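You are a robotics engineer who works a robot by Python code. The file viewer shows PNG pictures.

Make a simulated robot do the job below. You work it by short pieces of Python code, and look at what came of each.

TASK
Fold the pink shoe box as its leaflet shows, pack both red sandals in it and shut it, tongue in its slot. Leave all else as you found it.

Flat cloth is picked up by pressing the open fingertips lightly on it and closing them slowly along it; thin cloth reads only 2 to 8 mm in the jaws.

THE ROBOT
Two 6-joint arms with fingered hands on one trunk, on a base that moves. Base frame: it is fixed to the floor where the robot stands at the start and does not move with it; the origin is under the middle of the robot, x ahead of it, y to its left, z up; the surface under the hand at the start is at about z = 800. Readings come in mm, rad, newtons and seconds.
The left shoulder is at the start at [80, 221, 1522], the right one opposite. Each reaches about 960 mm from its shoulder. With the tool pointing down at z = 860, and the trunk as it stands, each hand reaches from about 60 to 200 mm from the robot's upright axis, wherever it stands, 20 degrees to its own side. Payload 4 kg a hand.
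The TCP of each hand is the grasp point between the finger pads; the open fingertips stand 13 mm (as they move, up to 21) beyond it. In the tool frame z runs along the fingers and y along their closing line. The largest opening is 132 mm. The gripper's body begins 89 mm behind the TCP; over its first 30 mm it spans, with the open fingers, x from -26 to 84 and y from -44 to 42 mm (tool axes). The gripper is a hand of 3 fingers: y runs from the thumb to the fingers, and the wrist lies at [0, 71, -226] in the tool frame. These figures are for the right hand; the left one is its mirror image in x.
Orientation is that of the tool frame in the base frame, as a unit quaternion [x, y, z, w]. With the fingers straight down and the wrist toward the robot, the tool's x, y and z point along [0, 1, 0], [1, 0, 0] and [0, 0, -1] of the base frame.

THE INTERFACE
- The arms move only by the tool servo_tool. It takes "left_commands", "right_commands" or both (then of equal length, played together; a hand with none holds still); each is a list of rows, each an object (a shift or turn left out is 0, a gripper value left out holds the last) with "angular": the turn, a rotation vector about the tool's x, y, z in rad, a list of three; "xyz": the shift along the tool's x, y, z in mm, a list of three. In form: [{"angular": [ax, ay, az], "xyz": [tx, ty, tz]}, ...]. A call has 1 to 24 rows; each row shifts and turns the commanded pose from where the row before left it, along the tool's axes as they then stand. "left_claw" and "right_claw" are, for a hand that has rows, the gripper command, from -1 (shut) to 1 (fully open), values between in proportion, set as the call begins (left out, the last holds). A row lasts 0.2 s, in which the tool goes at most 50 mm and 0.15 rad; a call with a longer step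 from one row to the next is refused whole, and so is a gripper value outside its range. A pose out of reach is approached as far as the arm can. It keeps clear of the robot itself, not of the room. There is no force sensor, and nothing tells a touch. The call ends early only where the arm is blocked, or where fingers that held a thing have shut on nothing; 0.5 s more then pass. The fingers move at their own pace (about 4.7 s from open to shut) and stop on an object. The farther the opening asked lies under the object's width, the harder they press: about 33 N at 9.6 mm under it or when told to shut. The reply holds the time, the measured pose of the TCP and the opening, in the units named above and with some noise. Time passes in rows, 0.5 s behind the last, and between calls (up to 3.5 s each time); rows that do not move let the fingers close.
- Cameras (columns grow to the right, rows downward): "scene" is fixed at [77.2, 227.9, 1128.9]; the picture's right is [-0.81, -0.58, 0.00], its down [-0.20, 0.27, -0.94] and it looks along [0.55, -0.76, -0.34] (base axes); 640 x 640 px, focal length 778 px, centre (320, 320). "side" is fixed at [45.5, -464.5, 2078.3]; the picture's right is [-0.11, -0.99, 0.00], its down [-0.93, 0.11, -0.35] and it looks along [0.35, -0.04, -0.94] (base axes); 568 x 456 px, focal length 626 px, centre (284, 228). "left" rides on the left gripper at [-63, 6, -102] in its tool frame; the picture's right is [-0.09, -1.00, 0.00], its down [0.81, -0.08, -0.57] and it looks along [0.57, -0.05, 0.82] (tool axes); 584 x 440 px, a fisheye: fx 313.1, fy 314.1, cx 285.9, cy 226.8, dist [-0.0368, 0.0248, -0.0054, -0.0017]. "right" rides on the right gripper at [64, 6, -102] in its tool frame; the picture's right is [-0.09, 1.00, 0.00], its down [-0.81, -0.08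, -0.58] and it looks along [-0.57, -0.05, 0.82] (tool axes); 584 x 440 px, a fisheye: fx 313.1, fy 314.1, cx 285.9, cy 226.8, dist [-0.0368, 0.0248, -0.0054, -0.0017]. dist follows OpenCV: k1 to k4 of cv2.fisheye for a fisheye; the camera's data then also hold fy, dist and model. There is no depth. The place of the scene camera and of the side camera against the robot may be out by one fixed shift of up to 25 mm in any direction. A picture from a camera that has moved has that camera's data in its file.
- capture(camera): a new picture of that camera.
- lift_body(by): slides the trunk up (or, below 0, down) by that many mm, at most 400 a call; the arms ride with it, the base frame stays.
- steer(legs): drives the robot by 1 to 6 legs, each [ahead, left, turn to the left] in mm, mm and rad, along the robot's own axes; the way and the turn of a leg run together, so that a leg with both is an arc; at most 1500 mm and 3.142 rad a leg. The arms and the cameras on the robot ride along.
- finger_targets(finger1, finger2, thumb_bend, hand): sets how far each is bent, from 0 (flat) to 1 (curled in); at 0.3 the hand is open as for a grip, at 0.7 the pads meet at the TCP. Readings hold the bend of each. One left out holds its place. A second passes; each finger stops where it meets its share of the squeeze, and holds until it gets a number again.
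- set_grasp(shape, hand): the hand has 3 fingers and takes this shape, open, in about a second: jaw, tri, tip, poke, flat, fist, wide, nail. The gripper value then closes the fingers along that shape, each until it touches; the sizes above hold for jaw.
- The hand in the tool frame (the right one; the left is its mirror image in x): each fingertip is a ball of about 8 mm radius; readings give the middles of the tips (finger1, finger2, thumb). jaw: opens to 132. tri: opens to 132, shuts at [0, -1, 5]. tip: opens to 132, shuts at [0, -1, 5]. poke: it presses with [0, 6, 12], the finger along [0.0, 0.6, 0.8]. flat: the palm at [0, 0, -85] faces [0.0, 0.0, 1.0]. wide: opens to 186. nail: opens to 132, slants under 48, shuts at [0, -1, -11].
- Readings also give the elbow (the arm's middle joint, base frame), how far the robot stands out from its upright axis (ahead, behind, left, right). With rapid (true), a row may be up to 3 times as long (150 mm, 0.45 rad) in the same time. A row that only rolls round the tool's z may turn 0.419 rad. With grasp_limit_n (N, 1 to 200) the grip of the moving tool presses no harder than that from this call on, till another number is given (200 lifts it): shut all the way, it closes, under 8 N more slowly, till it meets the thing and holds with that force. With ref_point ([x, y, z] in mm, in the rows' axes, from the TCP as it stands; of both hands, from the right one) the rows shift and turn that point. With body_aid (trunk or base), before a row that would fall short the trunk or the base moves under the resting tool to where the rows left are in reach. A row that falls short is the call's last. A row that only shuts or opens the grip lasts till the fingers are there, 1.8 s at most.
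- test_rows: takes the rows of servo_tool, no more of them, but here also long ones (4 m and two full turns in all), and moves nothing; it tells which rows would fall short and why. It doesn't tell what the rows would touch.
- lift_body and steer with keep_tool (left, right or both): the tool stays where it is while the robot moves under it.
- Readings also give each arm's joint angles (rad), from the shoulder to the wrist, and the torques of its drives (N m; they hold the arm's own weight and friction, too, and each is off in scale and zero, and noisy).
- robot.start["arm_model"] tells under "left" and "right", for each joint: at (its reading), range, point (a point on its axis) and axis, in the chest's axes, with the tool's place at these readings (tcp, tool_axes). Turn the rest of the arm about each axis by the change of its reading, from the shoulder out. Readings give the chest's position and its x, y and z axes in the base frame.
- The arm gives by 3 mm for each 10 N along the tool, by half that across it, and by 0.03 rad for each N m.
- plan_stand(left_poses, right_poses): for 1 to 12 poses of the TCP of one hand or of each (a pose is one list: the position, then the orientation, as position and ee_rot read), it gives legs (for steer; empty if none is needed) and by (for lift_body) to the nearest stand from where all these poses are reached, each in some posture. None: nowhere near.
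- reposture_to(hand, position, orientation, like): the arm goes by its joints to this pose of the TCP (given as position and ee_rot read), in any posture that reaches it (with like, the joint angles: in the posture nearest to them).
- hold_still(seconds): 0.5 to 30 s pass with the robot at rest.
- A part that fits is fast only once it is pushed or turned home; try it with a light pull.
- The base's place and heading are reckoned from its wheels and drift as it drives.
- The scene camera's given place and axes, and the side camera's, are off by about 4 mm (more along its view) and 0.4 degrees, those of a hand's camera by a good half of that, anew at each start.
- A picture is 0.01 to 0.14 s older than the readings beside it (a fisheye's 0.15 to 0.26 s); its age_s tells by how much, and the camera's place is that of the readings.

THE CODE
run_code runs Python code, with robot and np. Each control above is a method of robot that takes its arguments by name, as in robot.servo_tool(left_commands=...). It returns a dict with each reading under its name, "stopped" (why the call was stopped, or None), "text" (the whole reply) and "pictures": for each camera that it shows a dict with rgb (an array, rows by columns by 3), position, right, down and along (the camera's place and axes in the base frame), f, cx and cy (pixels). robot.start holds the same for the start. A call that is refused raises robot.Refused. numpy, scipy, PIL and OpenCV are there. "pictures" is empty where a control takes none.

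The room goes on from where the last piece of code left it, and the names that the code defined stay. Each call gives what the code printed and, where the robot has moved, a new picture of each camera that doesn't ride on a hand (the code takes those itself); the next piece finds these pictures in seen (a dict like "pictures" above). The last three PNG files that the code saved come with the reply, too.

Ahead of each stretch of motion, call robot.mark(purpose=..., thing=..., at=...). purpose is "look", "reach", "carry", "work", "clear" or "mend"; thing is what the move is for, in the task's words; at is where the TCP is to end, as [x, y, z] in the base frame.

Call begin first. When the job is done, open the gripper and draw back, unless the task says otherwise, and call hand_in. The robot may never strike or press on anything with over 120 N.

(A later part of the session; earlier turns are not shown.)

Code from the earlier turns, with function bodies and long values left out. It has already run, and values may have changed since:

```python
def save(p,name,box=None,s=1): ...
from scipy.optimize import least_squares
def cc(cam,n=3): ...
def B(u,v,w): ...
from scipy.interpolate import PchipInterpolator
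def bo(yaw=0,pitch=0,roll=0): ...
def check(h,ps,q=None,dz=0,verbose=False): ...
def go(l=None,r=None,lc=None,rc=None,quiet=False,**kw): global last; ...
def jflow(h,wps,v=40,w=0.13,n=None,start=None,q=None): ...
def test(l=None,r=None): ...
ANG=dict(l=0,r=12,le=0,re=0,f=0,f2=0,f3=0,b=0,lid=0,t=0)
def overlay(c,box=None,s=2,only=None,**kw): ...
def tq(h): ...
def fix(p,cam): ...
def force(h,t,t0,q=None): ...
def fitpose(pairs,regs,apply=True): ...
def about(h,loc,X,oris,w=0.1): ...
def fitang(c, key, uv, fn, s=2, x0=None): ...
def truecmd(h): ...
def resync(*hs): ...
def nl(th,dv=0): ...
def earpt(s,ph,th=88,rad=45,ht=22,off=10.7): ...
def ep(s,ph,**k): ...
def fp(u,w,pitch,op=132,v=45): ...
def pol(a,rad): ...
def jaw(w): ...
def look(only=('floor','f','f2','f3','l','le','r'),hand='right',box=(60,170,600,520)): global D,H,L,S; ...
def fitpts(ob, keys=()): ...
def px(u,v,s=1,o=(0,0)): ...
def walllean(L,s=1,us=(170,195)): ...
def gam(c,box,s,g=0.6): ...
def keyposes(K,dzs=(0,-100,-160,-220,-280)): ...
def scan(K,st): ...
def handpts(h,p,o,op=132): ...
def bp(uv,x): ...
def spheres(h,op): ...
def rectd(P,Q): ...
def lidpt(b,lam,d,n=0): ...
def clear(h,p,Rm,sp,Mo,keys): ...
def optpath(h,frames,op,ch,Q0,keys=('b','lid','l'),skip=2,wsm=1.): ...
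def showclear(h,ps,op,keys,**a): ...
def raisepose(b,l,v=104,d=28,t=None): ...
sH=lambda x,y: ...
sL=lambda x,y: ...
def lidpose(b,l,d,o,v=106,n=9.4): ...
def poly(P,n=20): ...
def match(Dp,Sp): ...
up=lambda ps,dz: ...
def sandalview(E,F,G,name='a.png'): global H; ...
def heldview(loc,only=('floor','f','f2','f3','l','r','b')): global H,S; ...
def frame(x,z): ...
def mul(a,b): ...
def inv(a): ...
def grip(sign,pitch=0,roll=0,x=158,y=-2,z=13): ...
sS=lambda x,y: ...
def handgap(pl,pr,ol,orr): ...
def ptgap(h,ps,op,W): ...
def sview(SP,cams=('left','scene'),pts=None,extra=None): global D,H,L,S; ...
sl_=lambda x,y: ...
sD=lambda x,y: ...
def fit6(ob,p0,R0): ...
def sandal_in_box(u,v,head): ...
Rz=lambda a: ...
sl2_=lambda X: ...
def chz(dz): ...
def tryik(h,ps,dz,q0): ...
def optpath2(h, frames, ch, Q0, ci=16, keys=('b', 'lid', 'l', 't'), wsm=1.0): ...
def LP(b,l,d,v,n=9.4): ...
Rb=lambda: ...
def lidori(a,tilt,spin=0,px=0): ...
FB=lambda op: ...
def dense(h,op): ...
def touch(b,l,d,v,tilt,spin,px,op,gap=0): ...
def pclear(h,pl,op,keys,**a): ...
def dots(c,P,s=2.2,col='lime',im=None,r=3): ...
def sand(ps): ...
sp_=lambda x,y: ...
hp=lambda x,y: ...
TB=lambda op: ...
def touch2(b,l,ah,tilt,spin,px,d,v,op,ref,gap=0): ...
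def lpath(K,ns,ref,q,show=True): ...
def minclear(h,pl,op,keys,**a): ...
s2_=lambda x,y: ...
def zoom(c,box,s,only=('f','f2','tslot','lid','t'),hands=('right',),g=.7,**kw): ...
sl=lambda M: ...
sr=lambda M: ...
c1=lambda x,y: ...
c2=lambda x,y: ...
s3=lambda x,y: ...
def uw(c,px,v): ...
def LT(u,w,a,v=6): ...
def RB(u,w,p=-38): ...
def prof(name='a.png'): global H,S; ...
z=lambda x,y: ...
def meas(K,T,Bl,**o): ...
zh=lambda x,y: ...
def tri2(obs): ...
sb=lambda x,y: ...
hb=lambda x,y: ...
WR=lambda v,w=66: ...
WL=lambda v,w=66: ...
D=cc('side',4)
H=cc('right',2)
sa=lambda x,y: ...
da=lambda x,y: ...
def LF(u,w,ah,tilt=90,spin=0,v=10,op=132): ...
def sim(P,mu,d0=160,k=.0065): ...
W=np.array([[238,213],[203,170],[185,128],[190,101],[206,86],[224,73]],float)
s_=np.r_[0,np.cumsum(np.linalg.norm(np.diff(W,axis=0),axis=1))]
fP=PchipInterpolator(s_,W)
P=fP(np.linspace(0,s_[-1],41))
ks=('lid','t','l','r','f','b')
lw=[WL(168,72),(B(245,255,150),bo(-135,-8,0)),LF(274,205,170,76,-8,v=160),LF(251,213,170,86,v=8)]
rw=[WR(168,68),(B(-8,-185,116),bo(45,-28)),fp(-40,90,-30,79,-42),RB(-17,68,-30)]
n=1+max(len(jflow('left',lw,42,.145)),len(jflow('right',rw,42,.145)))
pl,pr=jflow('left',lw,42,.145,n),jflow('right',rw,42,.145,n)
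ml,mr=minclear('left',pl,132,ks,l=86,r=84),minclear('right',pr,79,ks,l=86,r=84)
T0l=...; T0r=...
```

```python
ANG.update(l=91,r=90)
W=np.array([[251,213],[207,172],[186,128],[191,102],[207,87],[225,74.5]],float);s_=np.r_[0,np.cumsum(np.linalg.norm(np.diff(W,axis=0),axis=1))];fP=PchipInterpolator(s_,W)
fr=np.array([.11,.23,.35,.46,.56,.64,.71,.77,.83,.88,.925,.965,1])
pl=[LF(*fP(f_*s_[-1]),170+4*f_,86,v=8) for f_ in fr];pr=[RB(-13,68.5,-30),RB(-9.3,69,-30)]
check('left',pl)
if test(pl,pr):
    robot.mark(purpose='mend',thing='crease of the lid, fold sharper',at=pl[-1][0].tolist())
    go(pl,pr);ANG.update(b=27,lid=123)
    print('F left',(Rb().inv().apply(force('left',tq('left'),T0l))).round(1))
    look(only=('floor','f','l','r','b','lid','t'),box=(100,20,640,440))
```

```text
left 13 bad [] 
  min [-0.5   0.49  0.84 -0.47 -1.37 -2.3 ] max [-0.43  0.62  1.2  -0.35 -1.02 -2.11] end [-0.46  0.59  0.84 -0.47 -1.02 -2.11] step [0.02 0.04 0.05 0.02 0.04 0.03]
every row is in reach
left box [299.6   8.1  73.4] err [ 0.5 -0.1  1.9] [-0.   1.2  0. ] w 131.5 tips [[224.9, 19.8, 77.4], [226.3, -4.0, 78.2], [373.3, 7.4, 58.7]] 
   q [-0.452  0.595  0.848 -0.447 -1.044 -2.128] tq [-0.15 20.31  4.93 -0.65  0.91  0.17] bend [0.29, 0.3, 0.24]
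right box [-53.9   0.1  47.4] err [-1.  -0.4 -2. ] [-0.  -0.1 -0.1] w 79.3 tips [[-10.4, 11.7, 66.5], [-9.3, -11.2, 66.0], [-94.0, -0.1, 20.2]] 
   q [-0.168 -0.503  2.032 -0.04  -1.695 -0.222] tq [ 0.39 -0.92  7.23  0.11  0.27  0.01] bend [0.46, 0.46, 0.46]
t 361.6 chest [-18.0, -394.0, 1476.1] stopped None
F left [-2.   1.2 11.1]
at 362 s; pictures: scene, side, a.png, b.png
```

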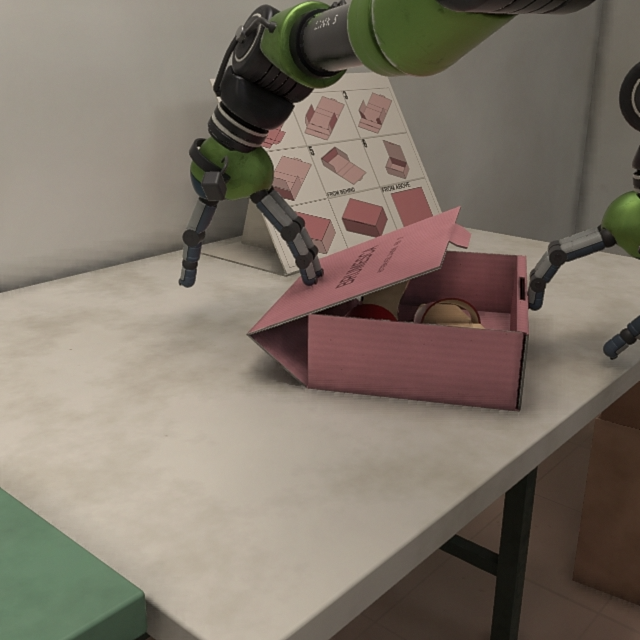

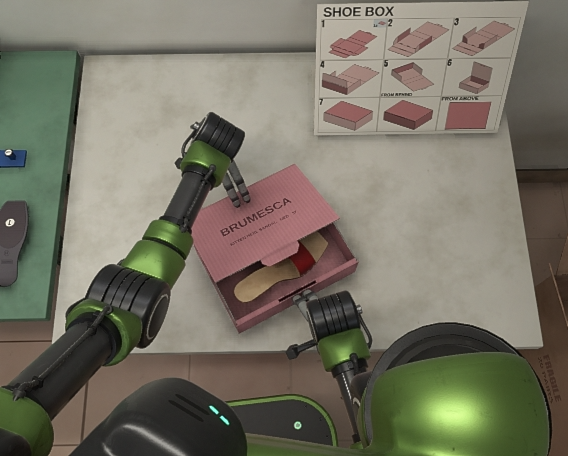

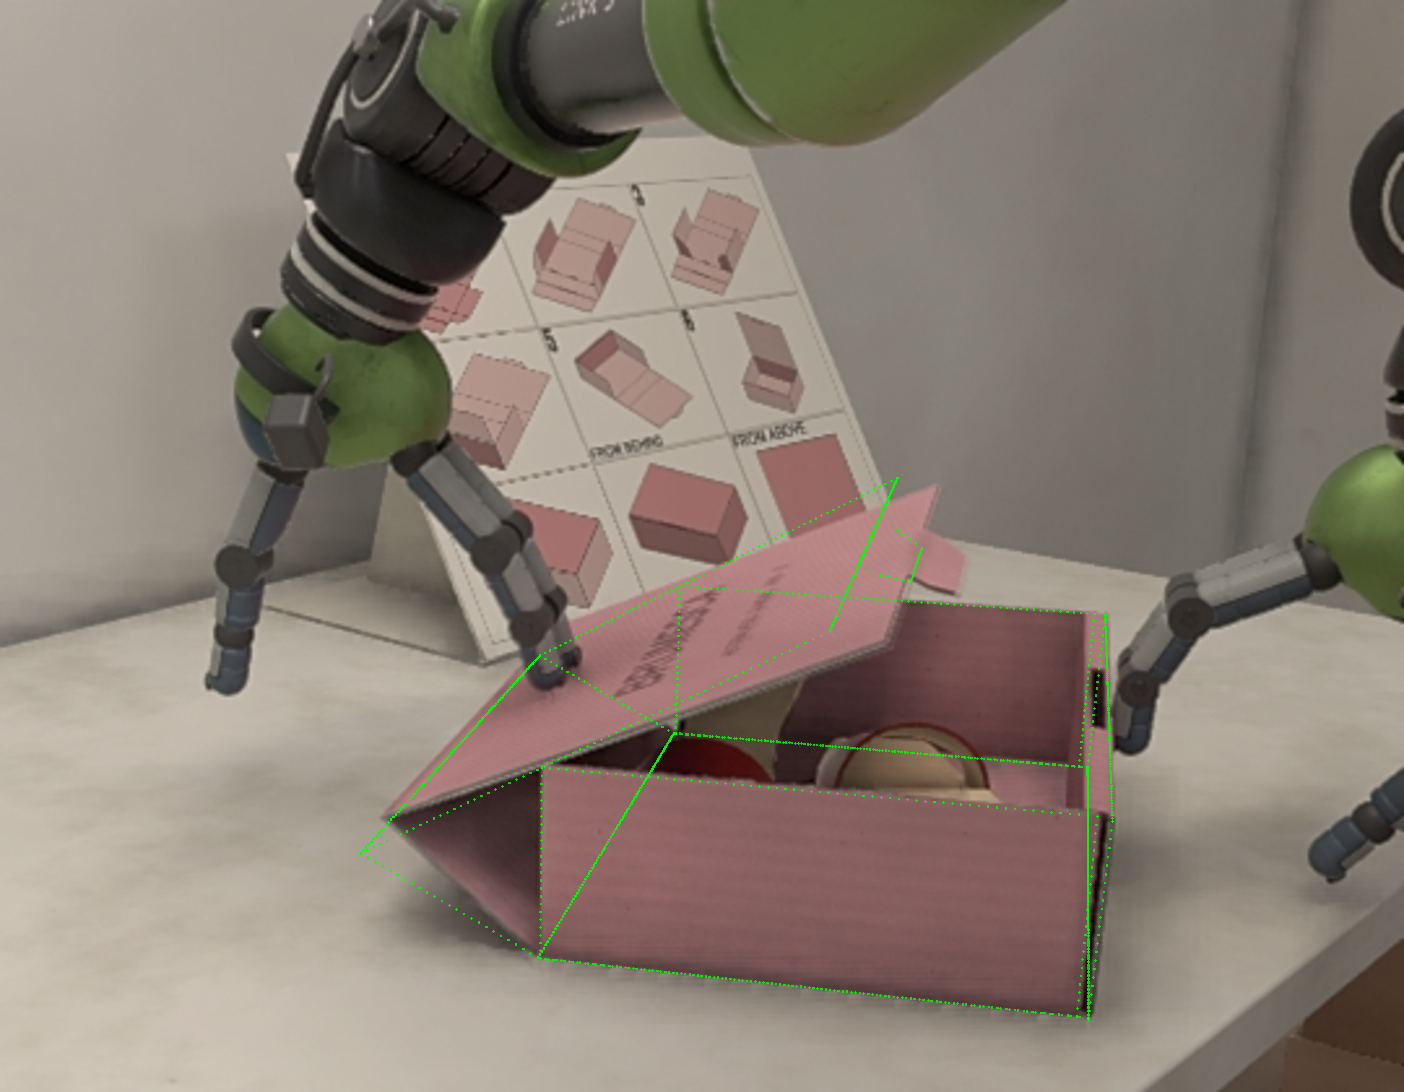

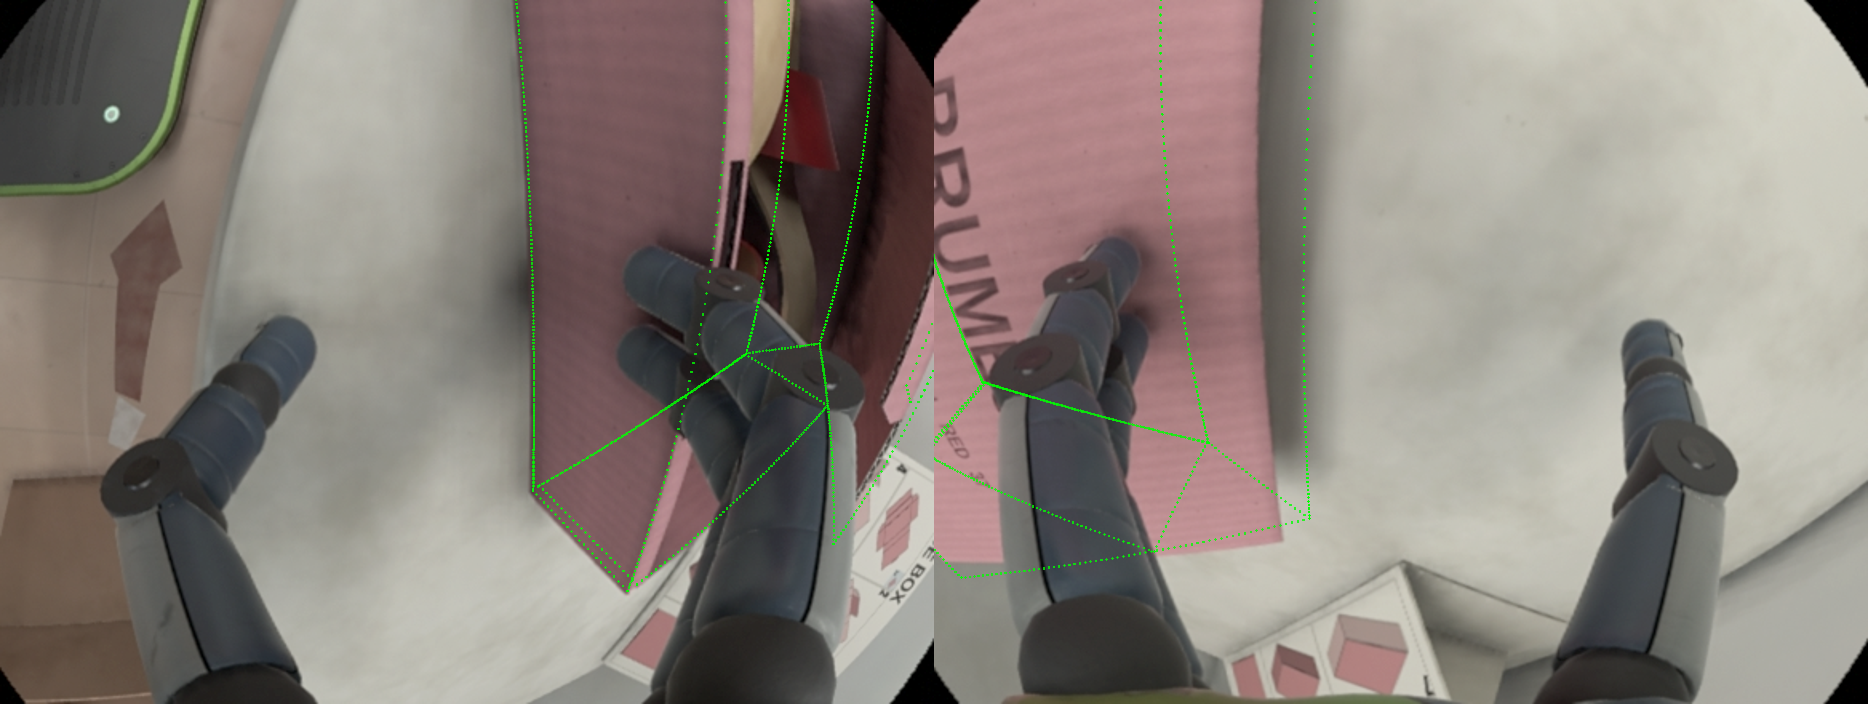

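```python
go([LF(227.5,70.5,174,86,v=8),LF(230,67,174,86,v=8),LF(232,63.5,174,86,v=8)])
print('F left',(Rb().inv().apply(force('left',tq('left'),T0l))).round(1))
S=cc('scene',4);Sa=S
save(overlay(S,(200,180,560,420),4,only=('floor','l','b','lid','t')),'a.png')
```

```text
left box [309.3   6.6  65.7] err [ 3.6 -0.4  5.2] [-0.4  2.  -0.2] w 132.1 tips [[230.2, 18.5, 72.7], [236.1, -5.3, 71.5], [382.8, 5.7, 50.0]] 
   q [-0.438  0.641  0.749 -0.438 -0.997 -2.126] tq [-1.28 14.4   1.92  0.33  0.89  0.39] bend [0.26, 0.3, 0.24]
right box [-54.    0.4  47.4] err [-1.2 -0.1 -2. ] [-0.  -0.1 -0.1] w 78.9 tips [[-10.5, 12.1, 66.5], [-9.4, -10.8, 66.0], [-94.1, 0.2, 20.2]] 
   q [-0.168 -0.503  2.03  -0.04  -1.696 -0.222] tq [ 0.36 -0.75  6.98  0.08  0.12  0.06] bend [0.46, 0.46, 0.46]
t 363.2 chest [-18.5, -393.5, 1476.1] stopped None
F left [-0.9  3.6 21.2]
at 363 s; pictures: scene, side, a.png
```

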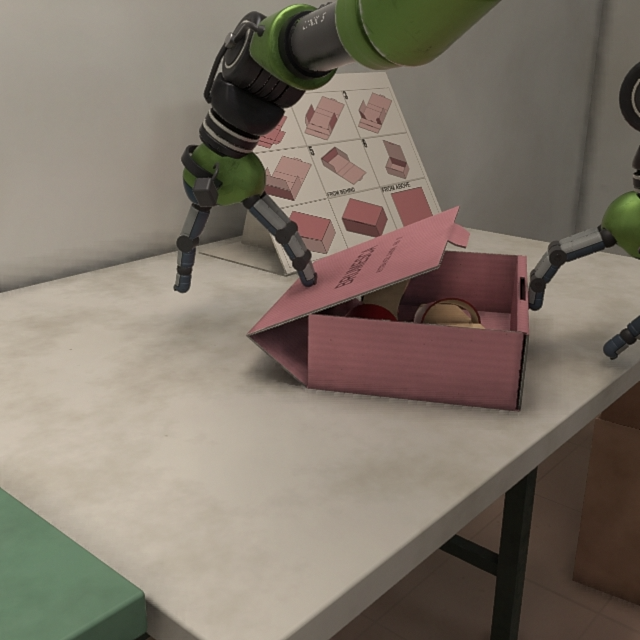

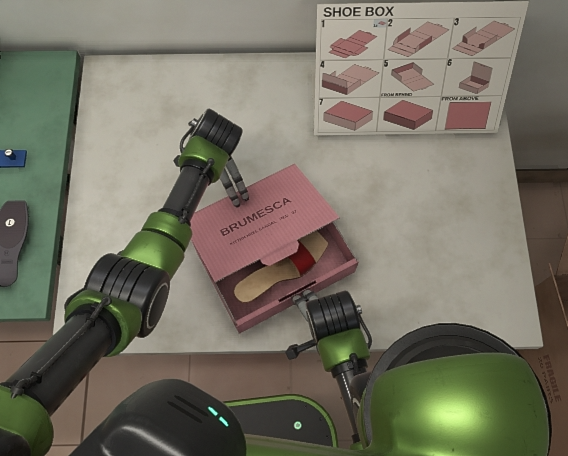

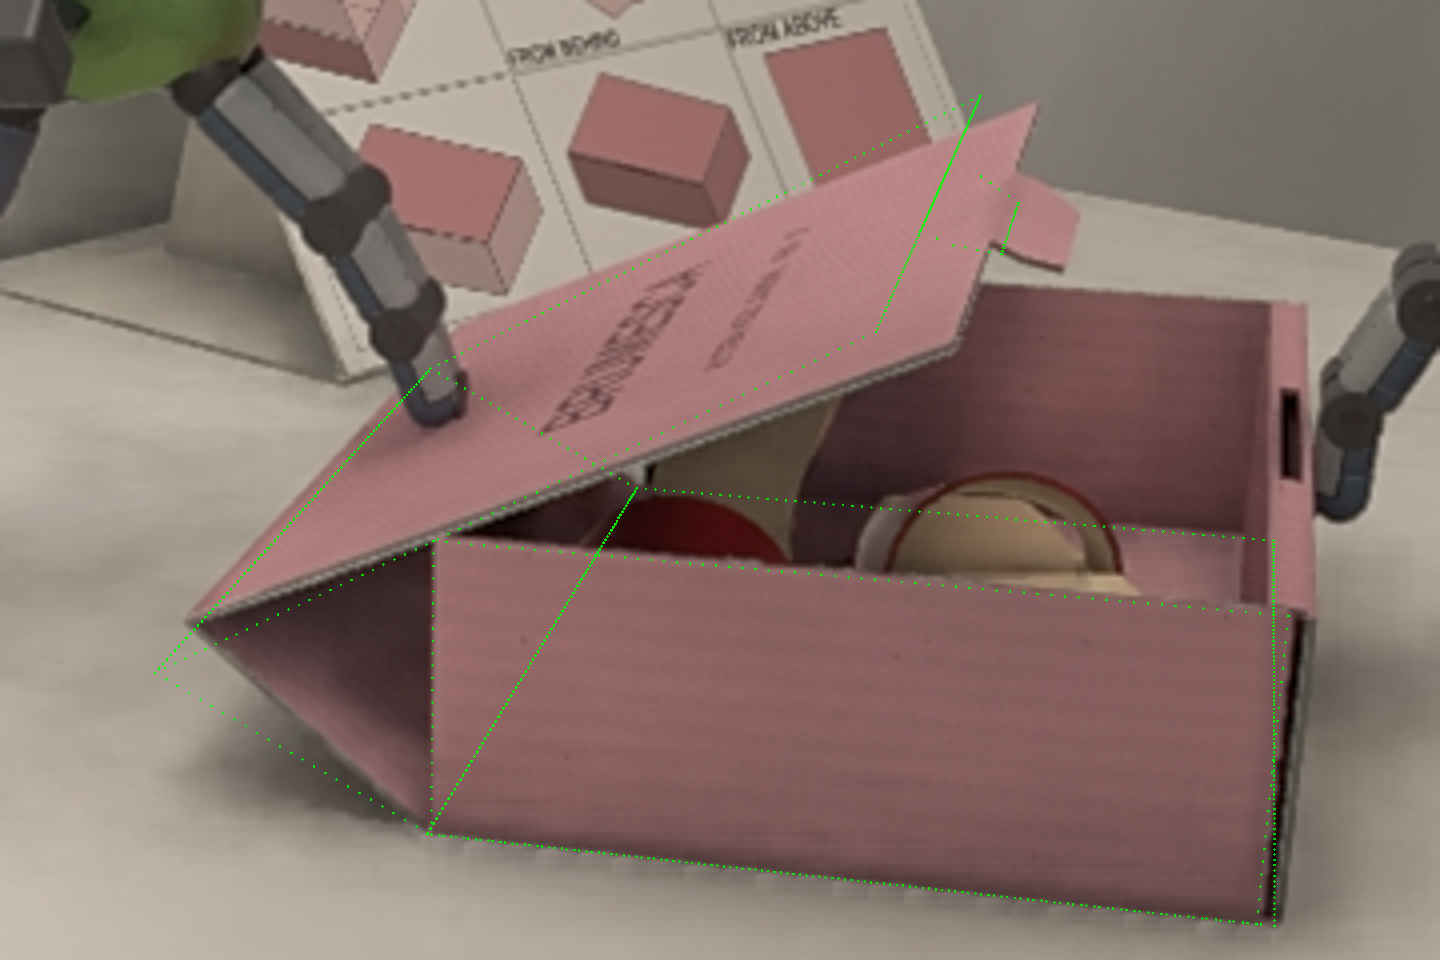

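```python
last=robot.hold_still(seconds=20)
print('F left',(Rb().inv().apply(force('left',tq('left'),T0l))).round(1))
pl=[LF(230,78,173,86,v=8),LF(216,93,170,87,v=8),LF(192,117,164,88,v=7),LF(162,139,158,89,v=7),LF(131,146,156,90,v=6),LF(112,135,158.5,90,v=6),LF(98,122,162.5,90,v=6),LT(230,74,166),LT(226.5,73.8,167.8),LT(225,73.8,168.8)]
check('left',pl)
robot.mark(purpose='mend',thing='tongue of the lid, into its slot',at=pl[-1][0].tolist())
go(pl);ANG.update(b=79.8,lid=93.5,t=50,f=90.3)
def prof():
    global S,H
    S=cc('scene',8);H=cc('right',3)
    save(np.hstack([zoom(S,(485,245,555,325),12),gam(S,(485,245,555,325),12,.55)]),'a.png')
    save(np.hstack([gam(H,(380,40,560,300),3.6,.6)[:930],zoom(S,(270,230,390,390),6,only=('b','lid','l'),hands=('left',))[:930]]),'b.png')
    print('F right',(Rb().inv().apply(force('right',tq('right'),T0r))).round(1))
z=lambda x,y:(485+x/12-.5,245+y/12-.5)
prof()
```

```text
F left [ 4.1  0.4 10.1]
left 10 bad [] 
  min [-0.66  0.37  0.81 -0.45 -1.44 -2.25] max [-0.45  0.62  1.27 -0.22 -1.02 -2.07] end [-0.66  0.37  1.27 -0.44 -1.39 -2.07] step [0.04 0.06 0.08 0.09 0.13 0.05]
left box [152.3   5.3  92. ] err [ 0.3 -0.7 -0.5] [ 0.2 -0.2  0.2] w 131.4 tips [[78.9, 17.2, 100.8], [79.4, -6.7, 100.9], [226.0, 5.3, 73.8]] 
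   q [-0.668  0.365  1.278 -0.445 -1.398 -2.061] tq [-0.02 19.32  8.25 -0.34  0.27  0.08] bend [0.3, 0.3, 0.3]
right box [-53.9  -0.3  45.6] err [-0.9 -0.7 -3.8] [0.  0.  0.2] w 78.6 tips [[-10.5, 11.6, 64.6], [-10.1, -12.5, 63.5], [-94.1, -0.6, 18.5]] 
   q [-0.166 -0.501  2.03  -0.04  -1.696 -0.225] tq [ 0.2  -1.71  7.32  0.01  0.31  0.07] bend [0.47, 0.47, 0.46]
t 385.6 chest [-17.7, -394.4, 1476.1] stopped None
F right [ 0.3 -0.1 -1.4]
at 386 s; pictures: scene, side, a.png, b.png
```

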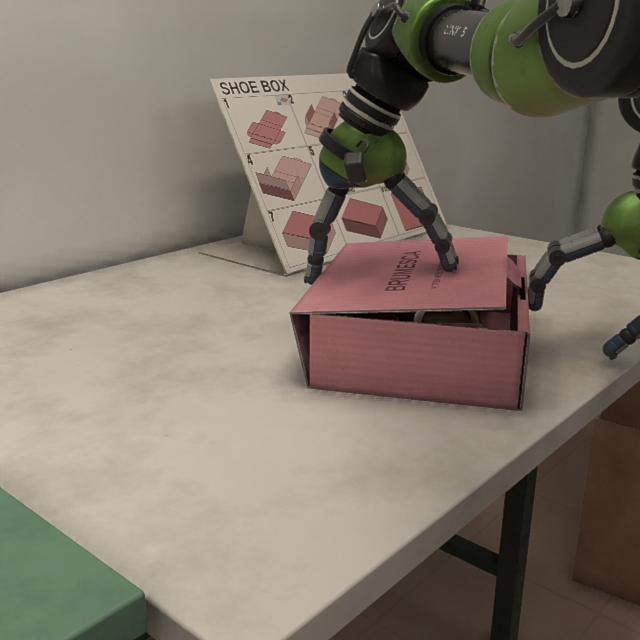

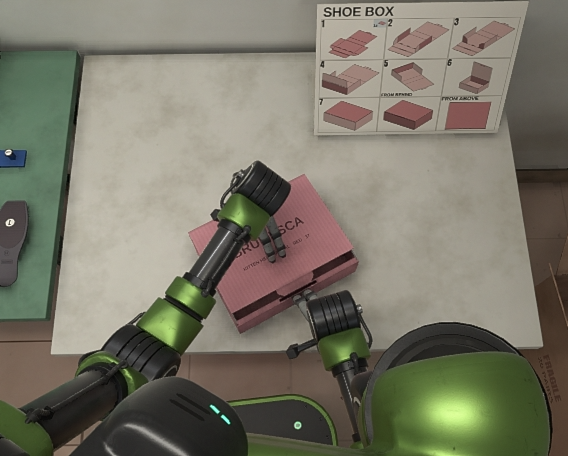

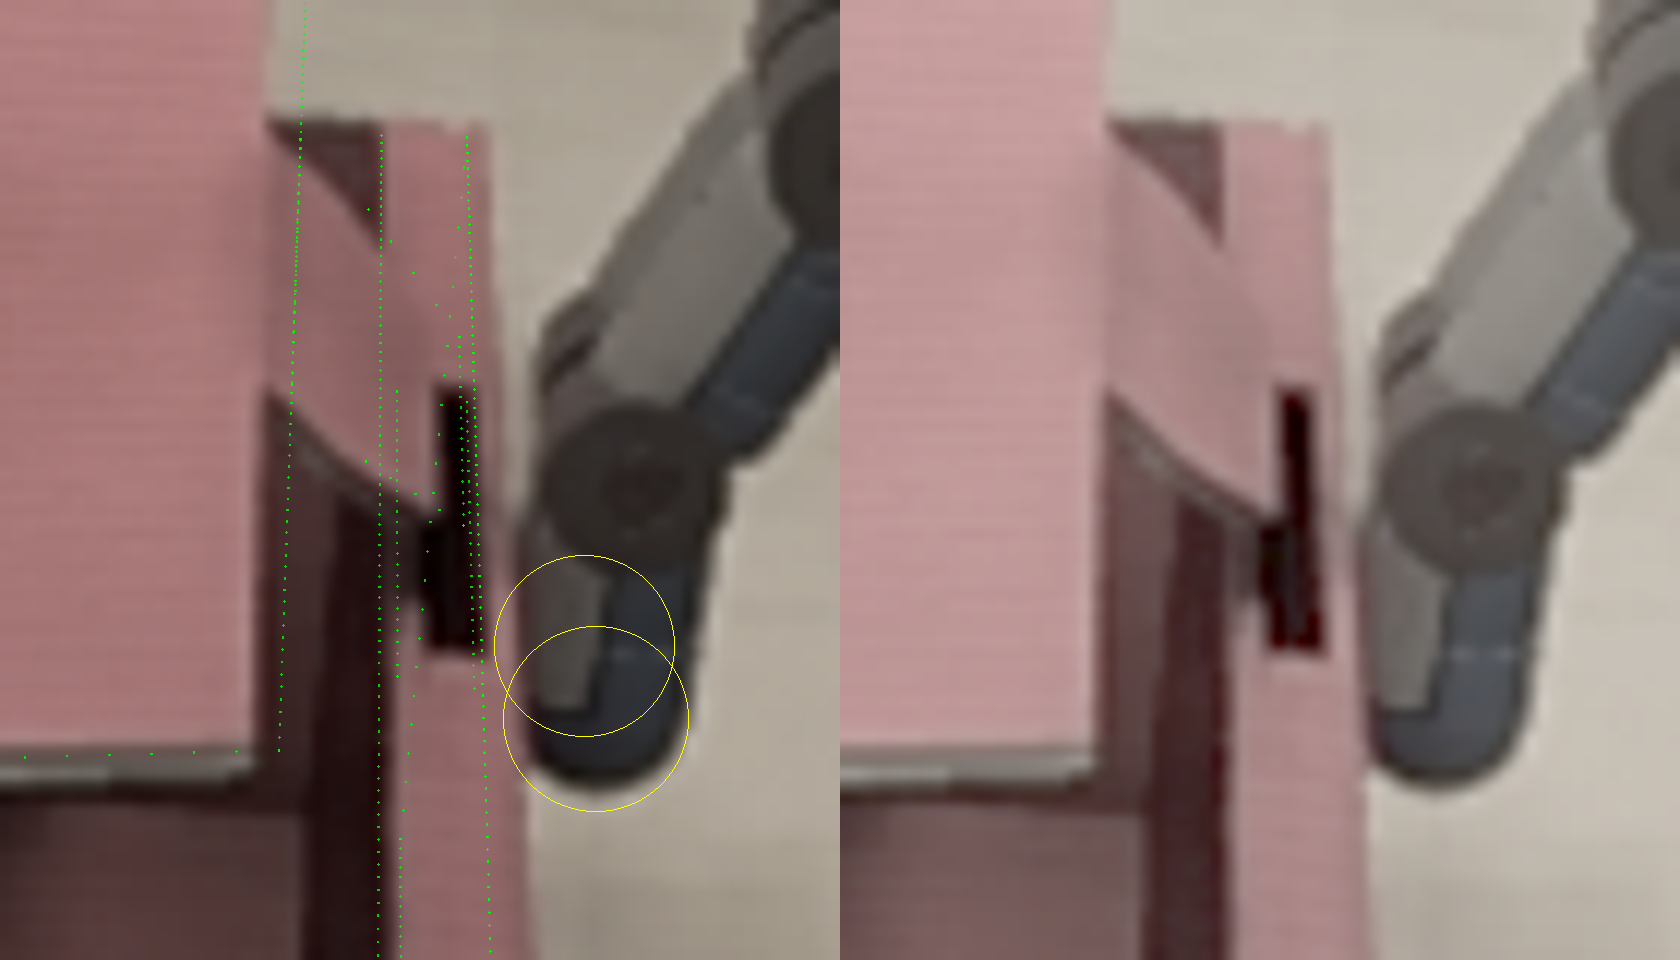

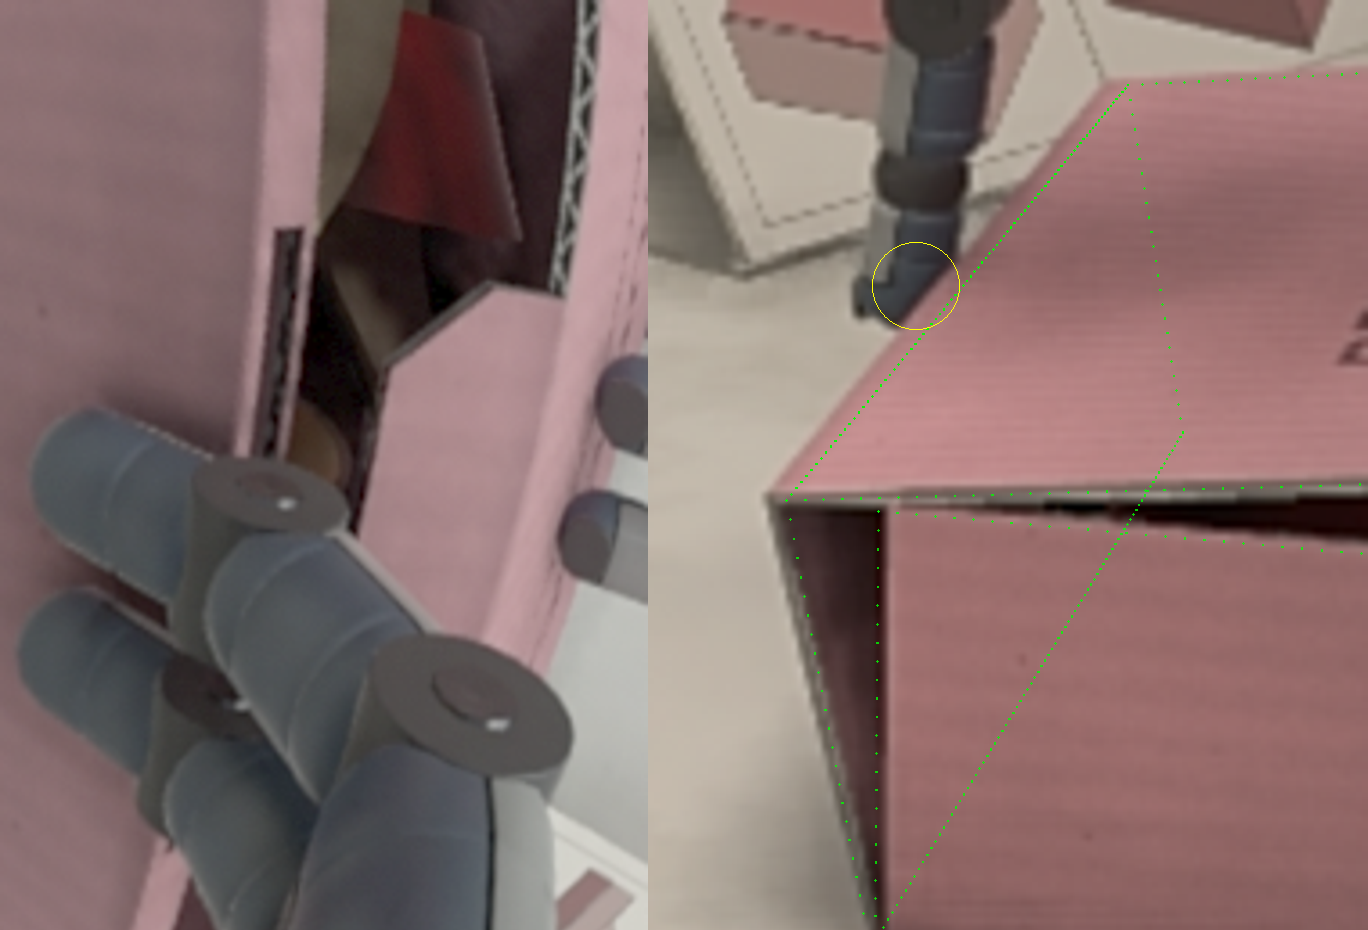

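```python
meas((268,398),(432,523),(605,715),slot_in=(428,650),slot_out=(483,652),outer=(515,660))
print('C',uw(S,(270+(775-648)/6-.5,230+498/6-.5),136.5),'corner',uw(S,(270+(888-648)/6-.5,230+509/6-.5),136))
save(gam(S,(283,300,343,330),22,.6),'a.png')
```

```text
K [19.9 99.5] tip [ 5.4 86.4] ball [-11.2  65. ] t 42.0 len 19.5 s 46.2 n -4.8 {'slot_in': array([ 5.1, 79.5]), 'slot_out': array([ 0.7, 79.7]), 'outer': array([-1.9, 79.2])}
C [216.6  77.9] corner [198.4  77.5]
at 386 s; pictures: a.png
```

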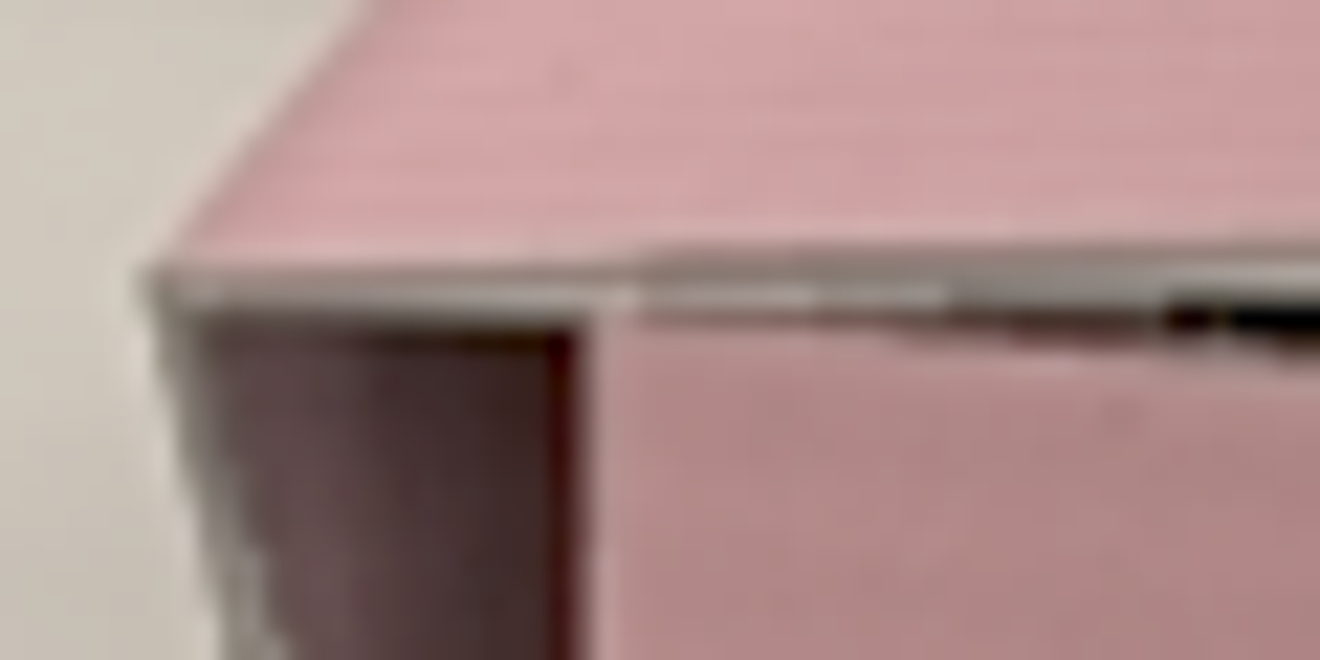

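```python
T0l=tq('left')
go([LT(223.2,73.8,169.7),LT(222,73.8,170.9)]);ANG.update(b=80,lid=96,t=50);prof();print('F left',(Rb().inv().apply(force('left',tq('left'),T0l))).round(1))
```

```text
left box [148.3   5.1  89. ] err [ 0.1 -0.9 -0.8] [0.  0.1 0.1] w 130.8 tips [[74.7, 17.1, 95.5], [75.2, -6.7, 95.6], [222.6, 5.1, 73.2]] 
   q [-0.688  0.347  1.295 -0.48  -1.388 -2.035] tq [-0.3  17.6   7.88  0.    0.25  0.12] bend [0.3, 0.3, 0.31]
right box [-54.   -0.2  45.5] err [-1.  -0.7 -3.9] [0.  0.  0.2] w 78.2 tips [[-11.6, 12.2, 64.0], [-10.6, -12.1, 64.4], [-94.2, -0.6, 18.4]] 
   q [-0.164 -0.501  2.03  -0.04  -1.696 -0.225] tq [-0.07 -0.61  7.06  0.    0.22  0.1 ] bend [0.47, 0.47, 0.46]
t 386.6 chest [-17.7, -394.3, 1476.1] stopped None
F right [-0.6 -0.2 -0.5]
F left [0.8 0.2 2. ]
at 387 s; pictures: scene, side, a.png, b.png
```

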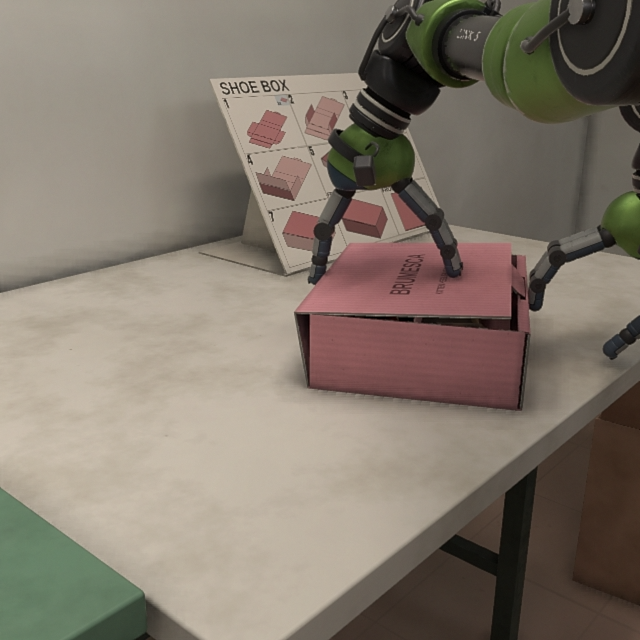

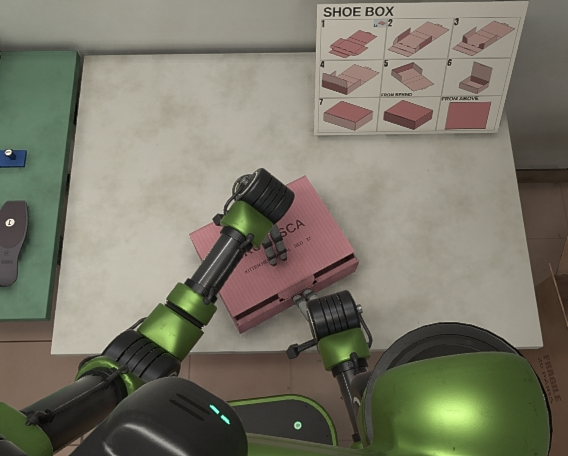

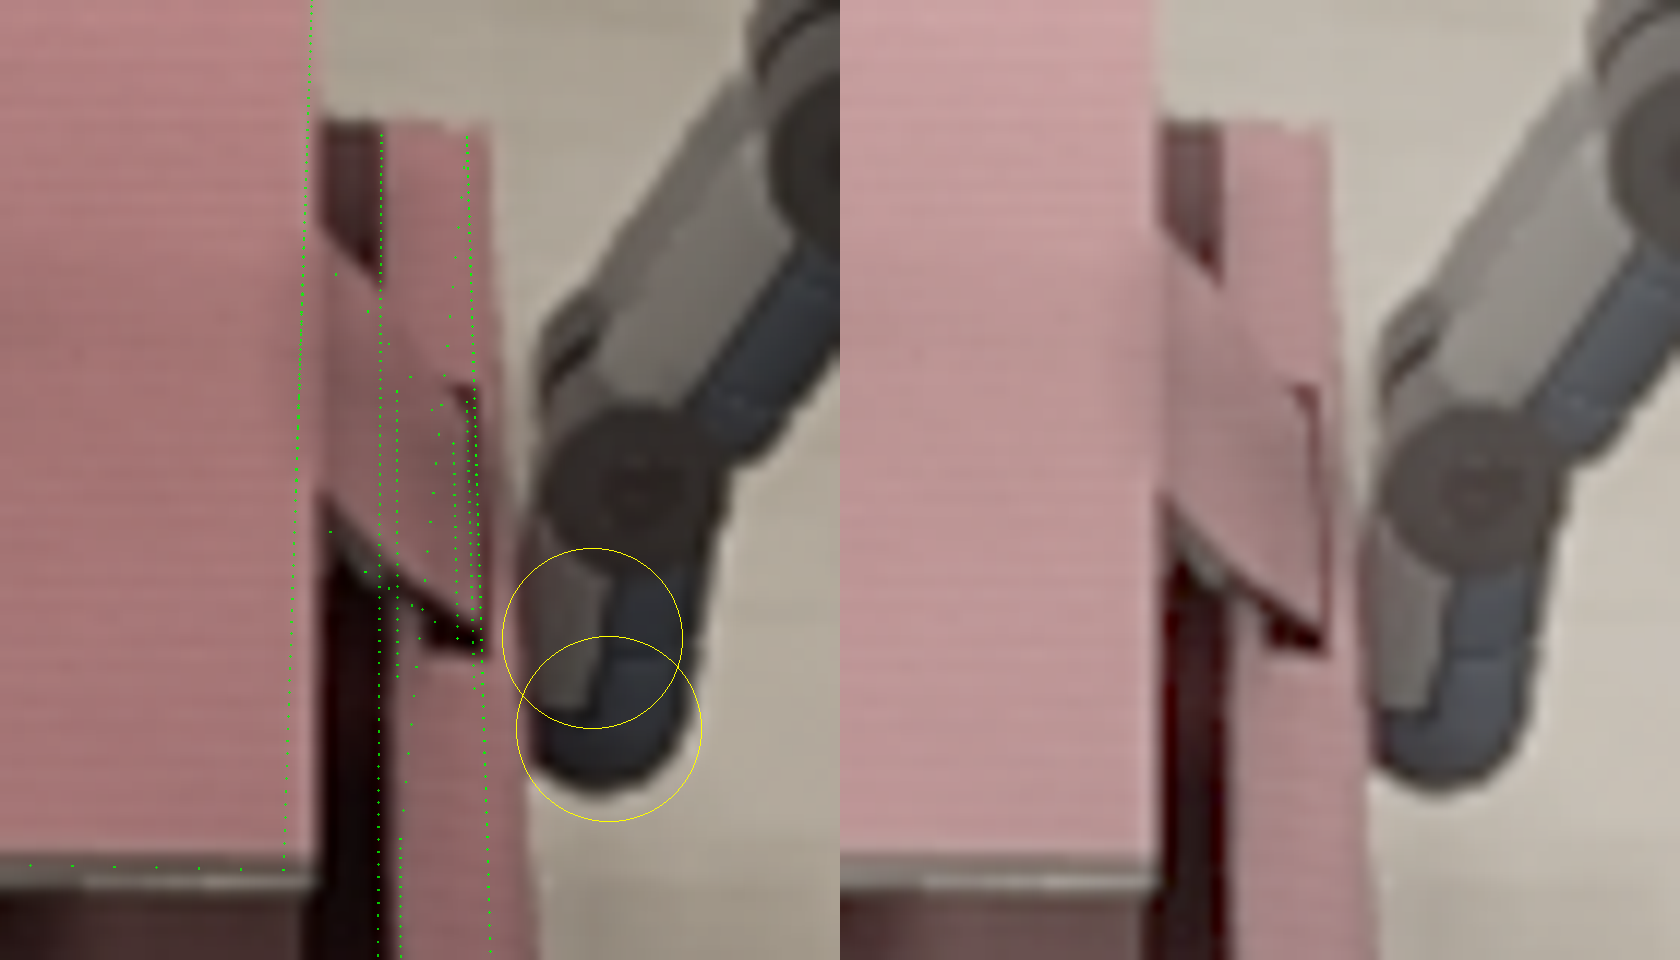

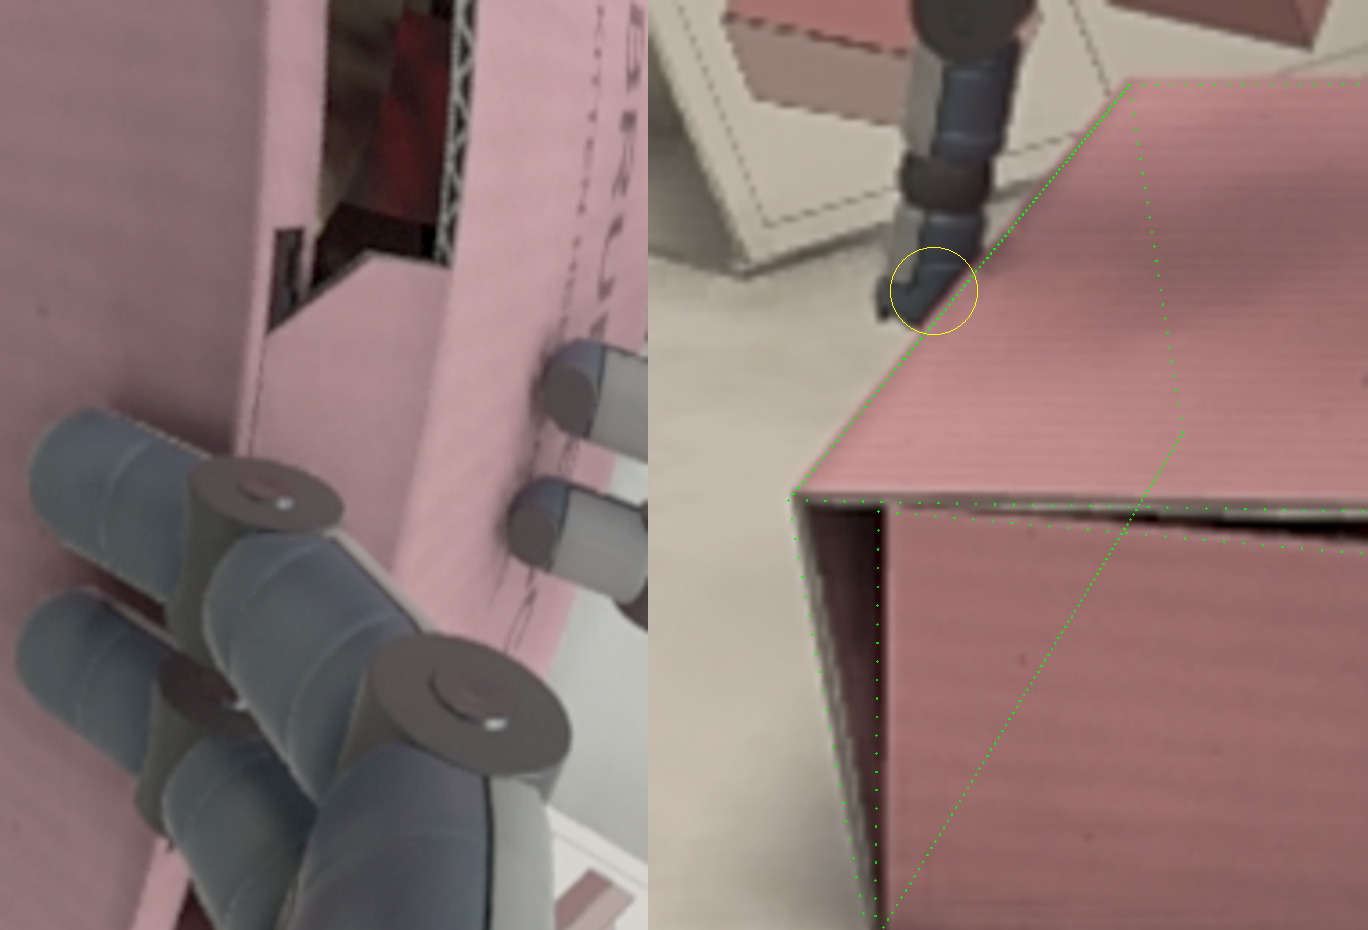

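```python
go([LT(219.5,73.8,171.1),LT(217,73.8,171),LT(214.3,73.8,171),LT(211.8,73.8,171.2)],[RB(-9,69,-30),RB(-8.6,69,-30),RB(-8.2,69,-30),RB(-7.8,69,-30)])
ANG.update(b=86,lid=90.3,t=77);prof();print('F left',(Rb().inv().apply(force('left',tq('left'),T0l))).round(1))
```

```text
left box [138.7   6.3  88.5] err [ 0.2  0.4 -0.9] [ 0.4 -0.2  0.2] w 131.8 tips [[63.4, 17.7, 93.7], [65.5, -5.7, 94.2], [213.1, 6.4, 73.6]] 
   q [-0.707  0.332  1.318 -0.492 -1.4   -2.023] tq [-1.29 15.84  6.68  0.7  -0.09  0.02] bend [0.29, 0.3, 0.3]
right box [-53.9   1.   47.3] err [-2.7 -0.  -2.1] [-0.  -0.1  0. ] w 77.3 tips [[-11.5, 13.3, 65.8], [-11.0, -10.9, 65.3], [-94.0, 0.8, 20.2]] 
   q [-0.171 -0.501  2.032 -0.038 -1.7   -0.215] tq [-0.76  1.36  8.29  0.37  0.93 -0.05] bend [0.47, 0.47, 0.46]
t 388.1 chest [-18.8, -395.5, 1476.1] stopped None
F right [-3.7 -1.4 -1.6]
F left [ 3.5 -0.   4.2]
at 388 s; pictures: scene, side, a.png, b.png
```

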